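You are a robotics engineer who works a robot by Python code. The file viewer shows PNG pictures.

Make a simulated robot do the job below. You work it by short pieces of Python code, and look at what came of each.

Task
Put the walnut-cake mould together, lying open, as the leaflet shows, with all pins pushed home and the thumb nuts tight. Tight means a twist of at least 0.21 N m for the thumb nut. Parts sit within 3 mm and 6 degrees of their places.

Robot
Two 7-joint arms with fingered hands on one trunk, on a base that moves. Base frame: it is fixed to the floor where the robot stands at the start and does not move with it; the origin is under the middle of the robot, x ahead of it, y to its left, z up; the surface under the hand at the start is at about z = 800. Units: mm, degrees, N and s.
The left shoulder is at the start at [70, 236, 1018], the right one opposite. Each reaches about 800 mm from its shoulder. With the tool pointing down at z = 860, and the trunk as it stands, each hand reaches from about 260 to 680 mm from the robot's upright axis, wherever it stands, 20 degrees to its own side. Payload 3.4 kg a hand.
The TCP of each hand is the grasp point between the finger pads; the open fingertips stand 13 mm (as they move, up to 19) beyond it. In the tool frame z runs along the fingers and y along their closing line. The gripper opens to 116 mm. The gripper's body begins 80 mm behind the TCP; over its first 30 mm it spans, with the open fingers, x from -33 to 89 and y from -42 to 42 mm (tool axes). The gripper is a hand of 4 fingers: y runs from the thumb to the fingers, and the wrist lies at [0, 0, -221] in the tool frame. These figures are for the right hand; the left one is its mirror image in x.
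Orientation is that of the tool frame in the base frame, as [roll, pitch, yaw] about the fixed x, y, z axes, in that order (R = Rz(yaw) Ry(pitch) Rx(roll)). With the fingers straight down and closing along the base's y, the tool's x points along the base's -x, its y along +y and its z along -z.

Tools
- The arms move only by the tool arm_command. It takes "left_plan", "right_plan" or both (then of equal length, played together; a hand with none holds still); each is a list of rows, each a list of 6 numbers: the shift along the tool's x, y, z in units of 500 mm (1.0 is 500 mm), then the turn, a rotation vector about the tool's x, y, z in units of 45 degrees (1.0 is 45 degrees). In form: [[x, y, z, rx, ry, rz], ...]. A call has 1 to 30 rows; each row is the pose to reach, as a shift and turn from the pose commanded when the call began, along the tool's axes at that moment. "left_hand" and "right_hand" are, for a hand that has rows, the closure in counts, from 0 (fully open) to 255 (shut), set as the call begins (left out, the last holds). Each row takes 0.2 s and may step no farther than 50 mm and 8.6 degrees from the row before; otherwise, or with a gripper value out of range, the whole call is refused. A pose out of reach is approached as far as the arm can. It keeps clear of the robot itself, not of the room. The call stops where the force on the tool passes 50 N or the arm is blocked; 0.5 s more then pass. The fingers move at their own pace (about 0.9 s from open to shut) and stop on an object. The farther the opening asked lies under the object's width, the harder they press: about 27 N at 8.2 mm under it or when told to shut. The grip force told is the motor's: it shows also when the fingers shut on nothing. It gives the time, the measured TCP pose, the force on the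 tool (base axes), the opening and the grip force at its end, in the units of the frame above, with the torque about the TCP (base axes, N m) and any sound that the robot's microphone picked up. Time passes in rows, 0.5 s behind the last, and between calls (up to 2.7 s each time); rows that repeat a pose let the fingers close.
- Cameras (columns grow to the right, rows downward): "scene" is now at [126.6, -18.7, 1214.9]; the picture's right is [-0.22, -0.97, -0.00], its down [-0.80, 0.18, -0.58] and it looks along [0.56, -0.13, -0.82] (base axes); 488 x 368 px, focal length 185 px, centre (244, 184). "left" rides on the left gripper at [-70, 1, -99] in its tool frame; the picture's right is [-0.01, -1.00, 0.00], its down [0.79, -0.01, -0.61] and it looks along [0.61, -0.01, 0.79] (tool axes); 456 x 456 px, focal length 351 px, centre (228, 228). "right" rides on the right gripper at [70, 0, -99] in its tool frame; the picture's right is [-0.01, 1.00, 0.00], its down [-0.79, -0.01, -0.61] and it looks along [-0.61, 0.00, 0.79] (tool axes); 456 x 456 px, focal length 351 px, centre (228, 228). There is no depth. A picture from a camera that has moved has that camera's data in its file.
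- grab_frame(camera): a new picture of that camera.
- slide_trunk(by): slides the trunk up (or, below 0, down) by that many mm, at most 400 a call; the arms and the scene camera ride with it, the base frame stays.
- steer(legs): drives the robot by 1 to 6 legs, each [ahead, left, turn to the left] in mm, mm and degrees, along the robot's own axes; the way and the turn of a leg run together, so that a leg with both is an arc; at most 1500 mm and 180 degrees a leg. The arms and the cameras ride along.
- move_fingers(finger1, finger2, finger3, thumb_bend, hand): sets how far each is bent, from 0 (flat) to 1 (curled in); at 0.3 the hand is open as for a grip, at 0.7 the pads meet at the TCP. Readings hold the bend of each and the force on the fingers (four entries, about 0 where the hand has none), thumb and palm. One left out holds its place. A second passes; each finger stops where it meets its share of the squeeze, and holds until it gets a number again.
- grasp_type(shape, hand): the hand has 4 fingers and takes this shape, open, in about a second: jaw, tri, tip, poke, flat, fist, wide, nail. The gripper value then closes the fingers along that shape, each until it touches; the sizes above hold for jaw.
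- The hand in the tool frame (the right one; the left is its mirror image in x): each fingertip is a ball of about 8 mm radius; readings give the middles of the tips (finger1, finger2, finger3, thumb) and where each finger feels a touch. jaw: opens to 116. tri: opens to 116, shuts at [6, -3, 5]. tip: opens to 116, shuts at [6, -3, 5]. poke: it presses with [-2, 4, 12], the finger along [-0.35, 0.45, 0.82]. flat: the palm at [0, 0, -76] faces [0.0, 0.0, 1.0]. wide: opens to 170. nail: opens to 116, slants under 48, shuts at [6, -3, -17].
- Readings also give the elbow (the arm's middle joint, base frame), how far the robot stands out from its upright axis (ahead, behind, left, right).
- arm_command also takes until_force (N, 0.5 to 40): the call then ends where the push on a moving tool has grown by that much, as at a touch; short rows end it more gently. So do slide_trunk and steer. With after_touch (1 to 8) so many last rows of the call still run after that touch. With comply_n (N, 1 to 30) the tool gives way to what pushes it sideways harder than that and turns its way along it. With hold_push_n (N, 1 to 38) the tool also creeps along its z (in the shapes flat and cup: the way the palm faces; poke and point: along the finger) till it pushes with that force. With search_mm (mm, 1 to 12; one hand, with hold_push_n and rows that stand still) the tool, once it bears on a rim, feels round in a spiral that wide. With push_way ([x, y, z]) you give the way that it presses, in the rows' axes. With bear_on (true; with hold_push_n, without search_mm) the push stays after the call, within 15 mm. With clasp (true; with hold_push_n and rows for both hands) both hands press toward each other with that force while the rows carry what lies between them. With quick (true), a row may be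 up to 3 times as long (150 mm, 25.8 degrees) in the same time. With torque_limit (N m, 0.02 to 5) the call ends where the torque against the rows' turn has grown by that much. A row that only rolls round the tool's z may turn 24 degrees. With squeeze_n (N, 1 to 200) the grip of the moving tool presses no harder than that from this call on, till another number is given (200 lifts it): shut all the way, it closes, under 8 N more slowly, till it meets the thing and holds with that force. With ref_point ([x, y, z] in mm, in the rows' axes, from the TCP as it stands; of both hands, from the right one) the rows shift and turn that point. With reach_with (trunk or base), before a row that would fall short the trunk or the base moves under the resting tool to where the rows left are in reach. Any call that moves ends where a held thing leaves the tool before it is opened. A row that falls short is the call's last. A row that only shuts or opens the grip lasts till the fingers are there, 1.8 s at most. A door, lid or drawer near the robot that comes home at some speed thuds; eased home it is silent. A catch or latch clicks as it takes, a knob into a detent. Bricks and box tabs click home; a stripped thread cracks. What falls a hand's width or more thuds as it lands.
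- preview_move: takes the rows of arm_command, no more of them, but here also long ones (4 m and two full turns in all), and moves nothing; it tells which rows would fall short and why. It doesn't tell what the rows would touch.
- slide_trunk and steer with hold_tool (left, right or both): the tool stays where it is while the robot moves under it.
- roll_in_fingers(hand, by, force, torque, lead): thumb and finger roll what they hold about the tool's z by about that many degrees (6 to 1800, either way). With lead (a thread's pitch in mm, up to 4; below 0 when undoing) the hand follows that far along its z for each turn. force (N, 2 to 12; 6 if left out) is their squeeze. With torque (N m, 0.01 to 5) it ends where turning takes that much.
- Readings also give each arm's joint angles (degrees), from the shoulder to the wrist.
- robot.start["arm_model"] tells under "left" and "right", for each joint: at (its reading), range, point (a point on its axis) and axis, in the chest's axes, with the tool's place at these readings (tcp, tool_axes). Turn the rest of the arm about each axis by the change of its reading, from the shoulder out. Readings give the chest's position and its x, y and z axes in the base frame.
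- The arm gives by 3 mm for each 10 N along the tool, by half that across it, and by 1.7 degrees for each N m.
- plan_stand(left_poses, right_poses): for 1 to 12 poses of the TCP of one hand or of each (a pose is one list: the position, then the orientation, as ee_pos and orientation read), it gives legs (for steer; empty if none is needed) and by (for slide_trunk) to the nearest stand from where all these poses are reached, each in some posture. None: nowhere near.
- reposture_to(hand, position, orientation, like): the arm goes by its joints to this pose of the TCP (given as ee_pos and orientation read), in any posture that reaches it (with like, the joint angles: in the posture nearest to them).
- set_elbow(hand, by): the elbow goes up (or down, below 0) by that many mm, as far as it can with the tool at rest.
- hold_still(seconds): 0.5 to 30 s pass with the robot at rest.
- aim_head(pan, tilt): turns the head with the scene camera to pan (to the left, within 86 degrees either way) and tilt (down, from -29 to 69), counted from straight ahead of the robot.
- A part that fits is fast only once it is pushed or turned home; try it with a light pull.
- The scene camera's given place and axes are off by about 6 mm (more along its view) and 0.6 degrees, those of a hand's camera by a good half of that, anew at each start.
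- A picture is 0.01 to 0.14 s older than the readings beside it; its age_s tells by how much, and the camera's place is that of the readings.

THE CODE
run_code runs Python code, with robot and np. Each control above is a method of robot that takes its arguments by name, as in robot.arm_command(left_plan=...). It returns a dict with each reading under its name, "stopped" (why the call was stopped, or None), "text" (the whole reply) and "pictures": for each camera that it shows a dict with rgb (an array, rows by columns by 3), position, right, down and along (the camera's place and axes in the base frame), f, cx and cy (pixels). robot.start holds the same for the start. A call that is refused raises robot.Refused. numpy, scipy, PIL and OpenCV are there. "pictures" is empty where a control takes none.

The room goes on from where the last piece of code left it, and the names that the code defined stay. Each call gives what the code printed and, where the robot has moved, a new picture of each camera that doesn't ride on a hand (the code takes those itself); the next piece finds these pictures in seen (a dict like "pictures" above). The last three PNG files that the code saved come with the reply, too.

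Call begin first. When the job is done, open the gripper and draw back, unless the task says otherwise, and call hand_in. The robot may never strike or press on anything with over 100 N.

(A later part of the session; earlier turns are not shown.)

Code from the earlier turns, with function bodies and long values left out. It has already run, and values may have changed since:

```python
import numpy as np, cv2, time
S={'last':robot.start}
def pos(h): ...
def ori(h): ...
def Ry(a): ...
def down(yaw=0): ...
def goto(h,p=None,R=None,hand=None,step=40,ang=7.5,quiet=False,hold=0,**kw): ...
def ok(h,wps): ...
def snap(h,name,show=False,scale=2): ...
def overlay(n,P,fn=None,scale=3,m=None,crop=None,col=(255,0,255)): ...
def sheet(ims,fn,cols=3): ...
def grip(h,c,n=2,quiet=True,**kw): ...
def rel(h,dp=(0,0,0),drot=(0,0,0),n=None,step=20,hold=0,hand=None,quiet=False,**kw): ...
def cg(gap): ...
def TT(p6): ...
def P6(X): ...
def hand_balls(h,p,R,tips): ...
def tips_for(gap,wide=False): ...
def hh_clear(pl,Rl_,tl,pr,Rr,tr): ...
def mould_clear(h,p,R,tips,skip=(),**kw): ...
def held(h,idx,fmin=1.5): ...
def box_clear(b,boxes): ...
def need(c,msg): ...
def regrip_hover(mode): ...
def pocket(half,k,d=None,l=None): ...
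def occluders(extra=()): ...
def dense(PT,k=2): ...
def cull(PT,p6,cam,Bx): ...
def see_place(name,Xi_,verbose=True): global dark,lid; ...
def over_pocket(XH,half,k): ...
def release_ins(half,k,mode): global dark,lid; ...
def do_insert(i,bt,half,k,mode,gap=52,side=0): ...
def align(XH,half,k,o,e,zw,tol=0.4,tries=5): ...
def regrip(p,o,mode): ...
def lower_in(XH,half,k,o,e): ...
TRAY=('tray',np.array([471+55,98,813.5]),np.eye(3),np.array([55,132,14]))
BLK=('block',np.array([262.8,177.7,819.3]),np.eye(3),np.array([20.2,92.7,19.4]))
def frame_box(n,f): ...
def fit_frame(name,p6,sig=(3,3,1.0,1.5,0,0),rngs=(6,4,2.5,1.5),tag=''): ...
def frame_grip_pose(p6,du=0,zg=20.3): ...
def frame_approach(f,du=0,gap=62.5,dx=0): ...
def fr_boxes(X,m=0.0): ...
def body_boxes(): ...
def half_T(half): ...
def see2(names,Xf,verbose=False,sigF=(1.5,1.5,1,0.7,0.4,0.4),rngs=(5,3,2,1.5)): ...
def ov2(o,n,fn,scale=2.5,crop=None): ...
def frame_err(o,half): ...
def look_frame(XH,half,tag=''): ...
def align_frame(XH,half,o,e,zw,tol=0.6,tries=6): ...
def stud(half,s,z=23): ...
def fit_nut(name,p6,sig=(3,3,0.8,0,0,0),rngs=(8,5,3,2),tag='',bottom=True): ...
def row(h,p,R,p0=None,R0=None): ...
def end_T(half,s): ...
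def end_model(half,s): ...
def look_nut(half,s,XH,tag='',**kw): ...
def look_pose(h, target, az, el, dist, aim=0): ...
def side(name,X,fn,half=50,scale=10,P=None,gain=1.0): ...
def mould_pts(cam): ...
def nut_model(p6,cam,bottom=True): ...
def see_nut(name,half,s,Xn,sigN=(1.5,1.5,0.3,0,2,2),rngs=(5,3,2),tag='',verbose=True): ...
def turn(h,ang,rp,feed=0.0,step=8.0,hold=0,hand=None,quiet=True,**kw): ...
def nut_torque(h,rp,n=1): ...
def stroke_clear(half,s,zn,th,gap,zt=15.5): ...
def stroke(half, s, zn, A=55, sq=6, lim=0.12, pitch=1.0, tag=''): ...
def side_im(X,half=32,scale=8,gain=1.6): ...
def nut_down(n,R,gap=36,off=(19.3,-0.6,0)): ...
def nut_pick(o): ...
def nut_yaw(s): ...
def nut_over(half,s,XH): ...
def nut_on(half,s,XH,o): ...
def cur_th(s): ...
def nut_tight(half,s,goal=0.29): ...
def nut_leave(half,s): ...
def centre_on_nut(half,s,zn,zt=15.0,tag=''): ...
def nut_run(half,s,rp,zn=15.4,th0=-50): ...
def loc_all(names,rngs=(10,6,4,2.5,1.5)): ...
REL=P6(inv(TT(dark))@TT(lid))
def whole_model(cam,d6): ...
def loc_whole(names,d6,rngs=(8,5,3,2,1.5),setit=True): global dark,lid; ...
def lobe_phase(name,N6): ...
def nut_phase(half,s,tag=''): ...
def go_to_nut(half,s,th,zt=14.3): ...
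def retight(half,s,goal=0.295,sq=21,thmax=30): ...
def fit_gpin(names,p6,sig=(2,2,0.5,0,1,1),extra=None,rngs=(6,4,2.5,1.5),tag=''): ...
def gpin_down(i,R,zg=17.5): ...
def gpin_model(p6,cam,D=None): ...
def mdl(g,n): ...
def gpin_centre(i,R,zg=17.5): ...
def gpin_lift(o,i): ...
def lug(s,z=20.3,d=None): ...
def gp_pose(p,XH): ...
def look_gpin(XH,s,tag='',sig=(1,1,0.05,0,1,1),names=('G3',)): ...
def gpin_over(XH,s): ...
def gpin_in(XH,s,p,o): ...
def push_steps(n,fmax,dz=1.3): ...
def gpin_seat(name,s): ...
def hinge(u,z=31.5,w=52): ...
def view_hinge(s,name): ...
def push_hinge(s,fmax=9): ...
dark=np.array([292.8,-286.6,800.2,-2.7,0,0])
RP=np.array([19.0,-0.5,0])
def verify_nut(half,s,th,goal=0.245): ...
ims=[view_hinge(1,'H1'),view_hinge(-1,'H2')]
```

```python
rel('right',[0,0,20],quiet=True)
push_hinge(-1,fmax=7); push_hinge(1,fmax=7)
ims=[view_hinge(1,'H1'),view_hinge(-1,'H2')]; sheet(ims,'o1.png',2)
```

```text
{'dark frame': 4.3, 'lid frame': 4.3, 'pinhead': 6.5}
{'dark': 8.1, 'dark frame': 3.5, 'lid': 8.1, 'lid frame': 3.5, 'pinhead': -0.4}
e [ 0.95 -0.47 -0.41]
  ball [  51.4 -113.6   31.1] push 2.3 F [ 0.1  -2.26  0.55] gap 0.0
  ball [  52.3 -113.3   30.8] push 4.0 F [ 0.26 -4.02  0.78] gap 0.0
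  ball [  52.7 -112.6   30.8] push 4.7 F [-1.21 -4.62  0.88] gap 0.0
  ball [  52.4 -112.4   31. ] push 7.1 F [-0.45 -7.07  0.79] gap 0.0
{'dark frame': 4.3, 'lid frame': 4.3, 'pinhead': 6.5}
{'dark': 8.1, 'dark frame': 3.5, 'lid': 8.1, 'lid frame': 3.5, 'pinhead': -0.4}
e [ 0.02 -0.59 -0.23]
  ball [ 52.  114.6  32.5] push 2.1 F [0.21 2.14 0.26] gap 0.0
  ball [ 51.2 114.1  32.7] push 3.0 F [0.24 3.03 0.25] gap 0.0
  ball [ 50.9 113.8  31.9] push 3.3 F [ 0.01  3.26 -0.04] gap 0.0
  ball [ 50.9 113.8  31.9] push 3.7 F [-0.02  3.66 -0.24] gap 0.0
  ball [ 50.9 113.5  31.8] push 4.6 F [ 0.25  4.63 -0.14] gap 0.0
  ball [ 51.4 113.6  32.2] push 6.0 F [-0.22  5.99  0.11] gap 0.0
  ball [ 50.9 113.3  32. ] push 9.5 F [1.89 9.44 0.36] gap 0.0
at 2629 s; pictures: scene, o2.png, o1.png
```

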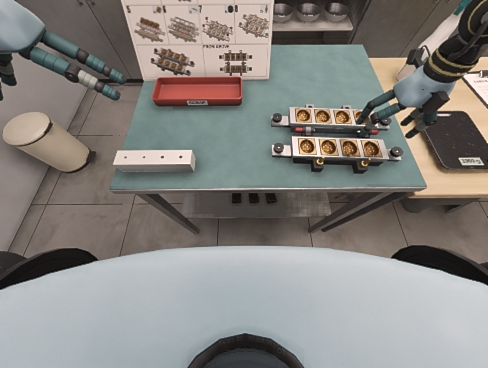

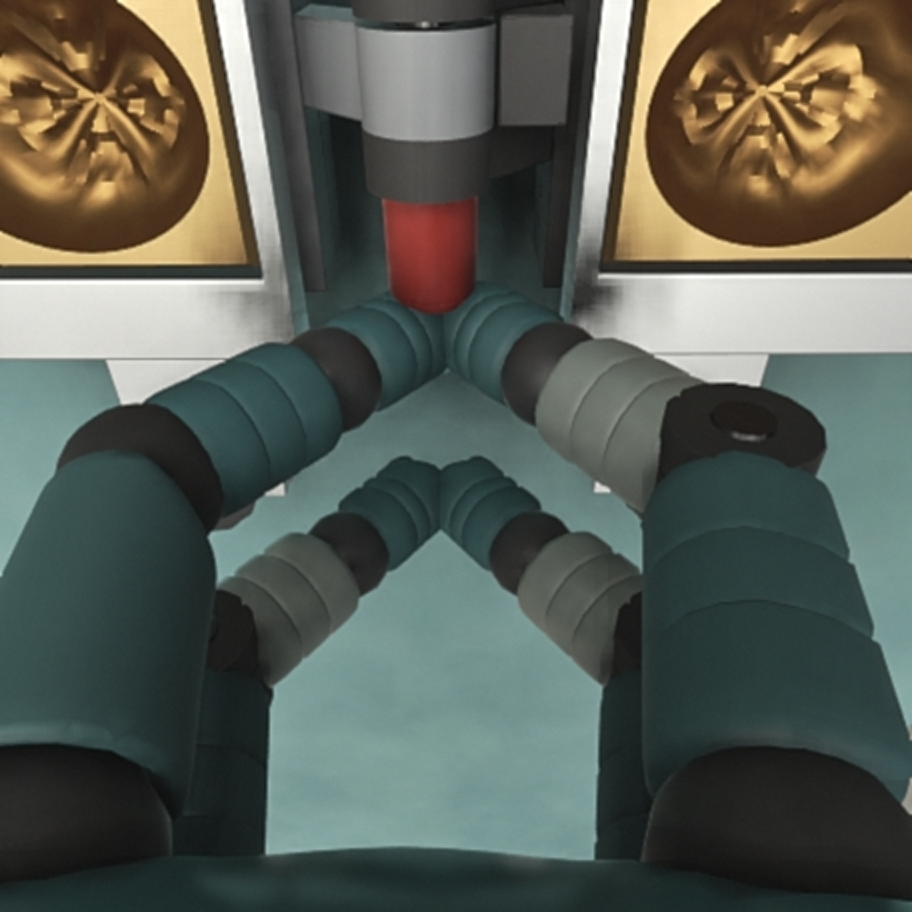

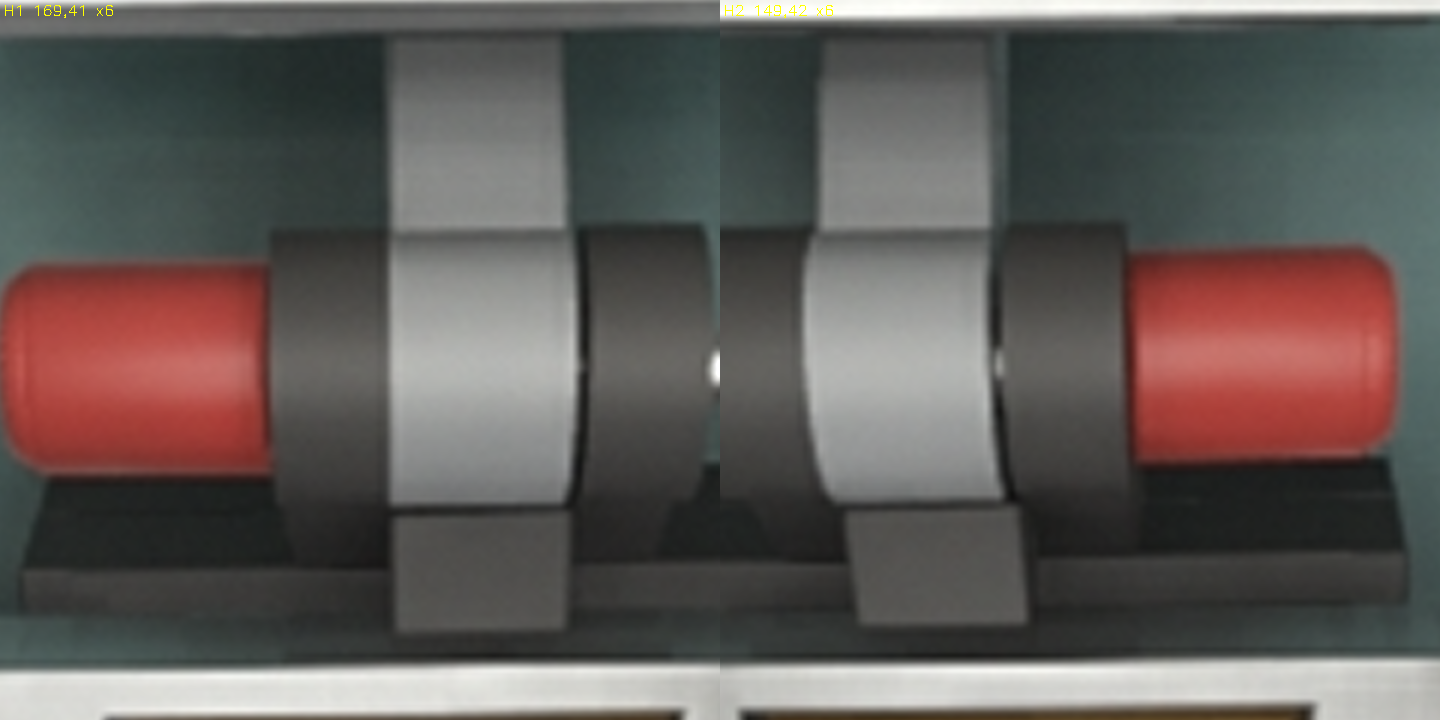

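```python
goto('right',[350,-300,960],down(180),quiet=True,hand=0); goto('right',[390,-292,1000],Ry(-22)@down(180),quiet=True)
snap('right','Z1'); overlay('Z1',None,'o1.png',2.5)
tgt=lug(1,25)+[-2,-30,0]; done=False
for az,el,d in ((110,14,260),(100,14,260),(105,18,270),(95,16,280)):
    P_,R_=look_pose('left',tgt,az,el,d,8); b=hand_balls('left',P_,R_,tips_for(0,True))
    NBx=[('nut',stud(hf,1,18),np.eye(3),np.array([14,14,8])) for hf in 'DL']
    c=box_clear(b,[BLK,TRAY]+NBx); mc=mould_clear('left',P_,R_,tips_for(0,True),frames=True); t=ok('left',[(np.array([300,100,980]),down(60)),(P_+[0,10,80],R_),(P_,R_)])
    print(az,P_,(b[:,2]-b[:,3]).min().round(),c,mc,round(hh_clear(P_,R_,tips_for(0,True),pos('right'),ori('right'),S['last']['right_fingertips'])),t[:80])
    if not c and not mc and t.startswith('every') and (b[:,2]-b[:,3]).min()>815:
        goto('left',[300,100,980],down(60),quiet=True); goto('left',P_+[0,10,80],R_,quiet=True); goto('left',P_,R_,step=12,until_force=3); done=True; break
if done: snap('left','Z2'); side('Z2',tgt+[25,0,0],'o2.png',half=95,scale=6,gain=1.5)
```

```text
110 [ 200.57 -128.45  838.59] 832.0 {} {} 179 every row is in reach
left t 2640.1 pos [200.3, -127.5, 838.6] ori [-179.8, -30.7, -70.7] F [-0.1, 0.3, 0.2] M [-0.01, 0.0, -0.03] gap 169.7 gf 0.0 ff [0.0, 0.1, 0.0, 0.0, 0.0, 0.0]
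at 2641 s; pictures: scene, o1.png, o2.png
```

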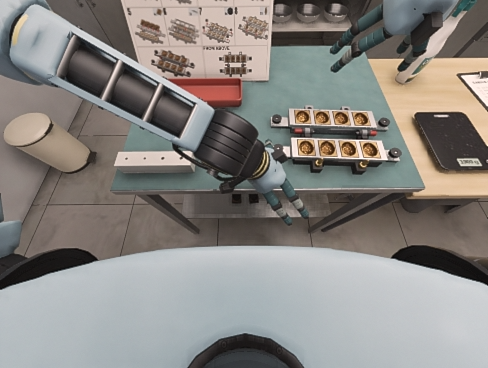

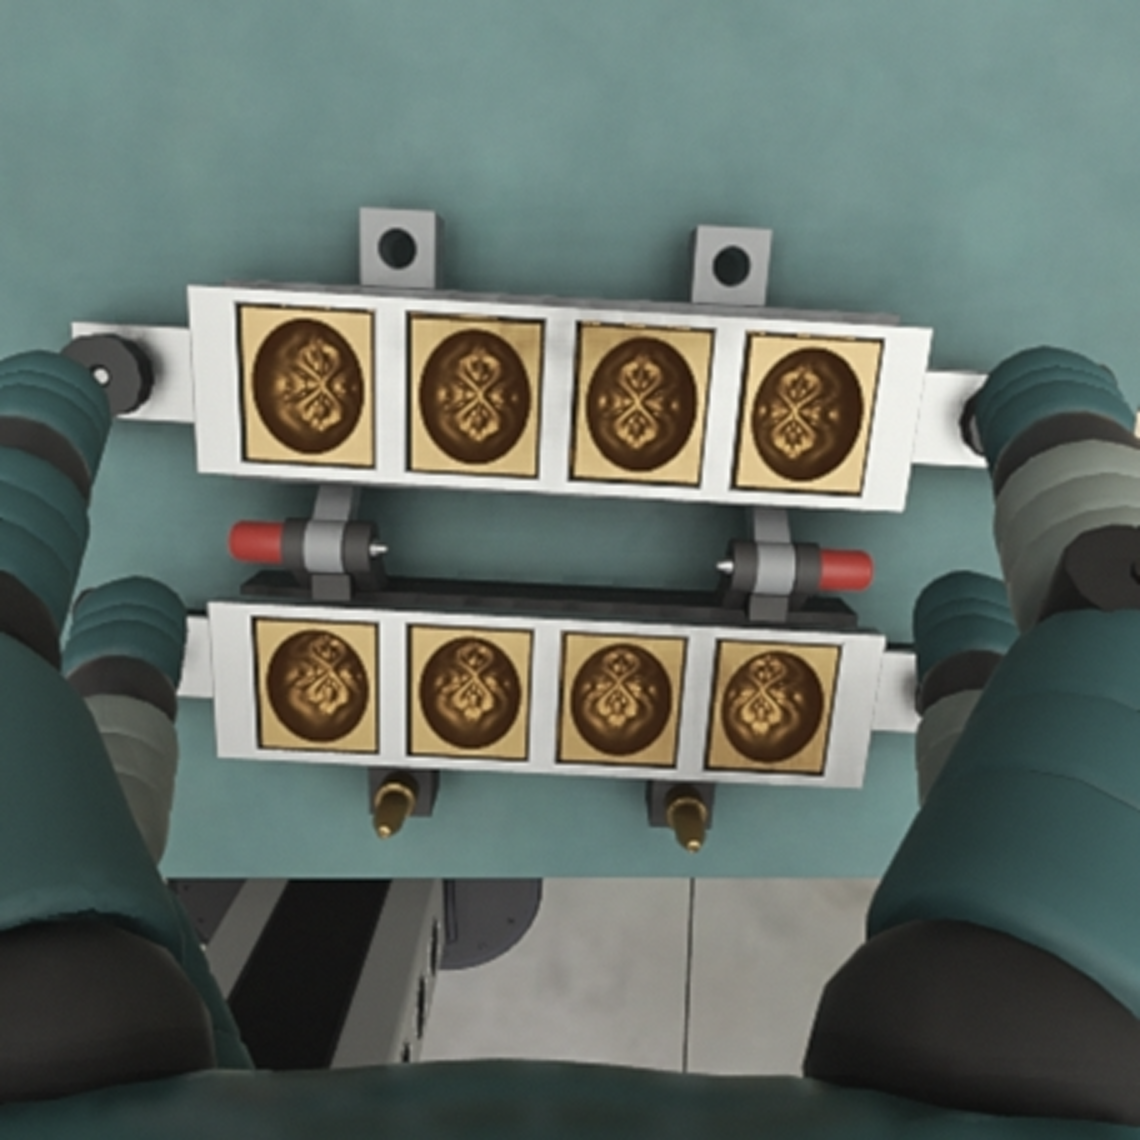

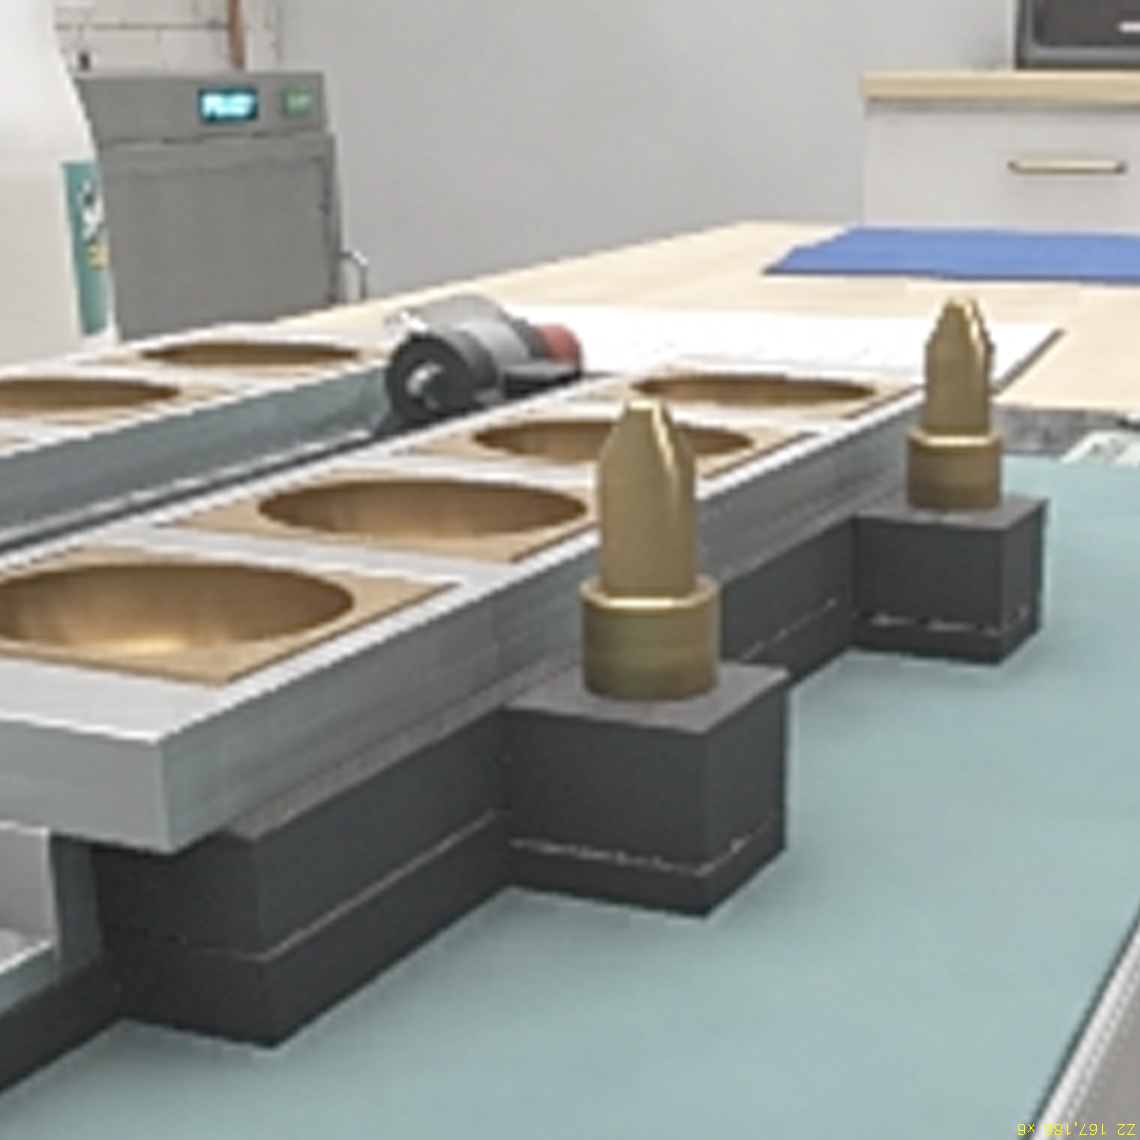

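```python
print(pos('left'), ori('left'), pos('right'), ori('right'))
r=rel('left',[0,10,90],step=15,quiet=True,until_force=4)
print(pos('left'), r.get('stopped') if isinstance(r,dict) else r)
```

```text
[ 200.2 -127.5  838.4] [[ 0.28 -0.94  0.17]
 [-0.81 -0.33 -0.48]
 [ 0.51 -0.   -0.86]] [ 390.8 -294.4 1000.7] [[ 0.93  0.01  0.38]
 [ 0.01 -1.    0.01]
 [ 0.38 -0.   -0.93]]
[ 199.2 -116.5  928.1] None
at 2645 s; pictures: scene
```

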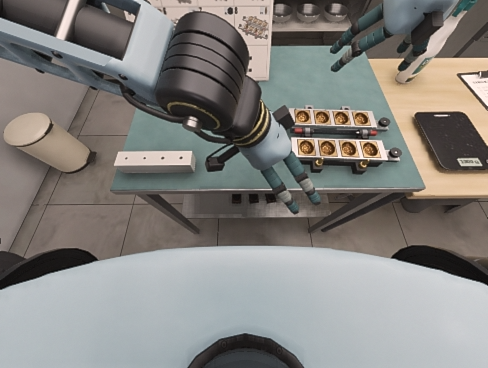

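```python
r=goto('left',[230,-40,990],ori('left'),quiet=True,until_force=6)
print(pos('left'), r.get('stopped') if isinstance(r,dict) else r)
r=goto('left',[300,100,990],down(60),quiet=True)
print(pos('left'), r.get('stopped') if isinstance(r,dict) else r)
r=goto('left',[283,260,1000],down(0),quiet=True)
print(pos('left'), r.get('stopped') if isinstance(r,dict) else r)
```

```text
[229.7 -40.6 991.3] None
[301.6  99.8 989.2] None
[283.4 261.1 999.7] None
at 2654 s; pictures: scene
```

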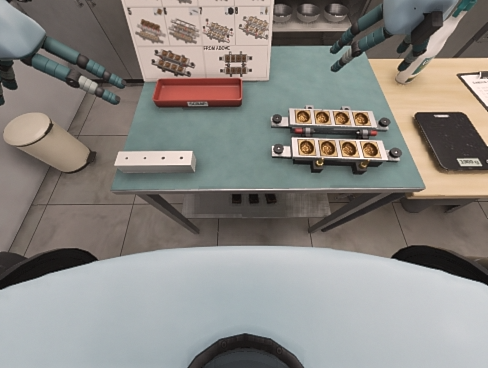

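```python
from PIL import Image
r=robot.grab_frame(camera='right')
im=r['pictures']['right']['rgb']
Image.fromarray(np.asarray(im).astype('uint8')).resize((912,912),Image.LANCZOS).save('final_right.png')
r=robot.grab_frame(camera='scene')
im=np.asarray(r['pictures']['scene']['rgb']).astype('uint8')
Image.fromarray(im[90:190,255:420]).resize((990,600),Image.LANCZOS).save('final_scene.png')
```

```text
at 2654 s; pictures: final_right.png, final_scene.png
```

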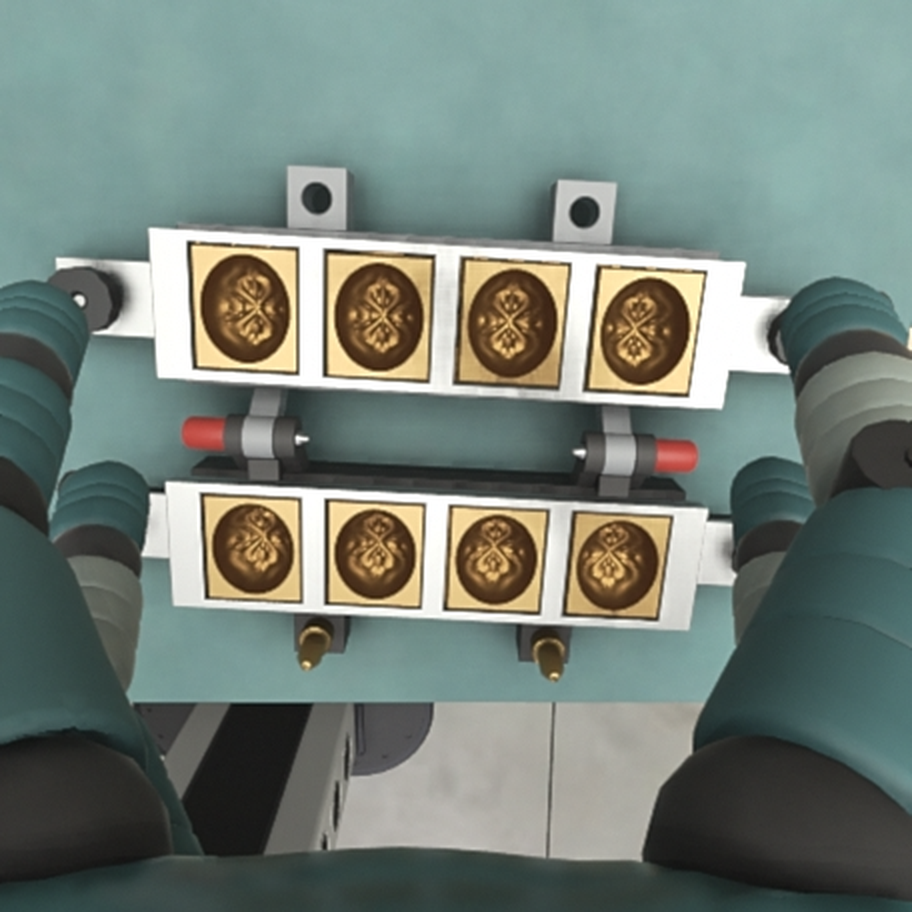

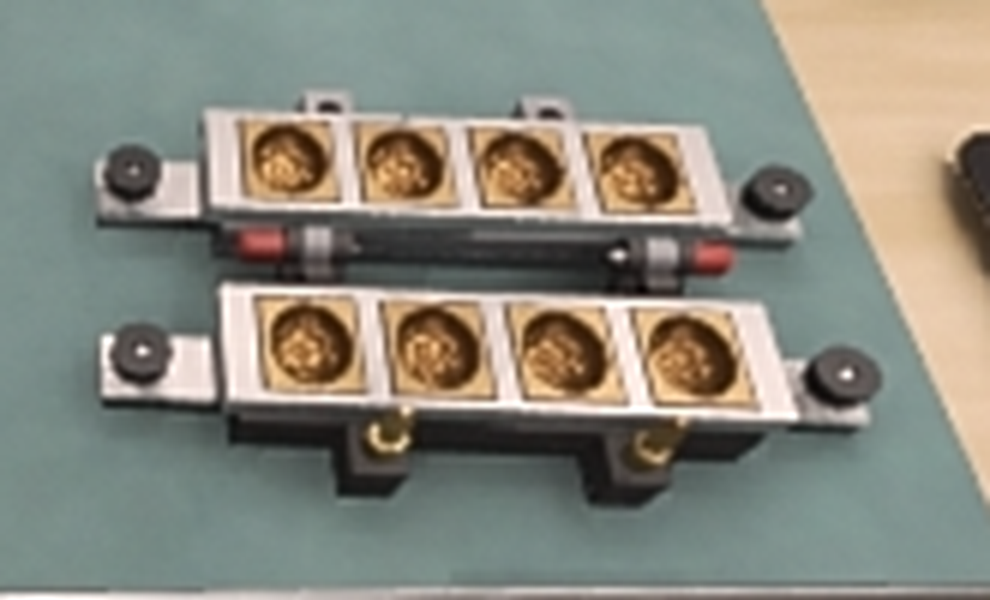

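Request:
hand_in()

```text
Handed in.
```

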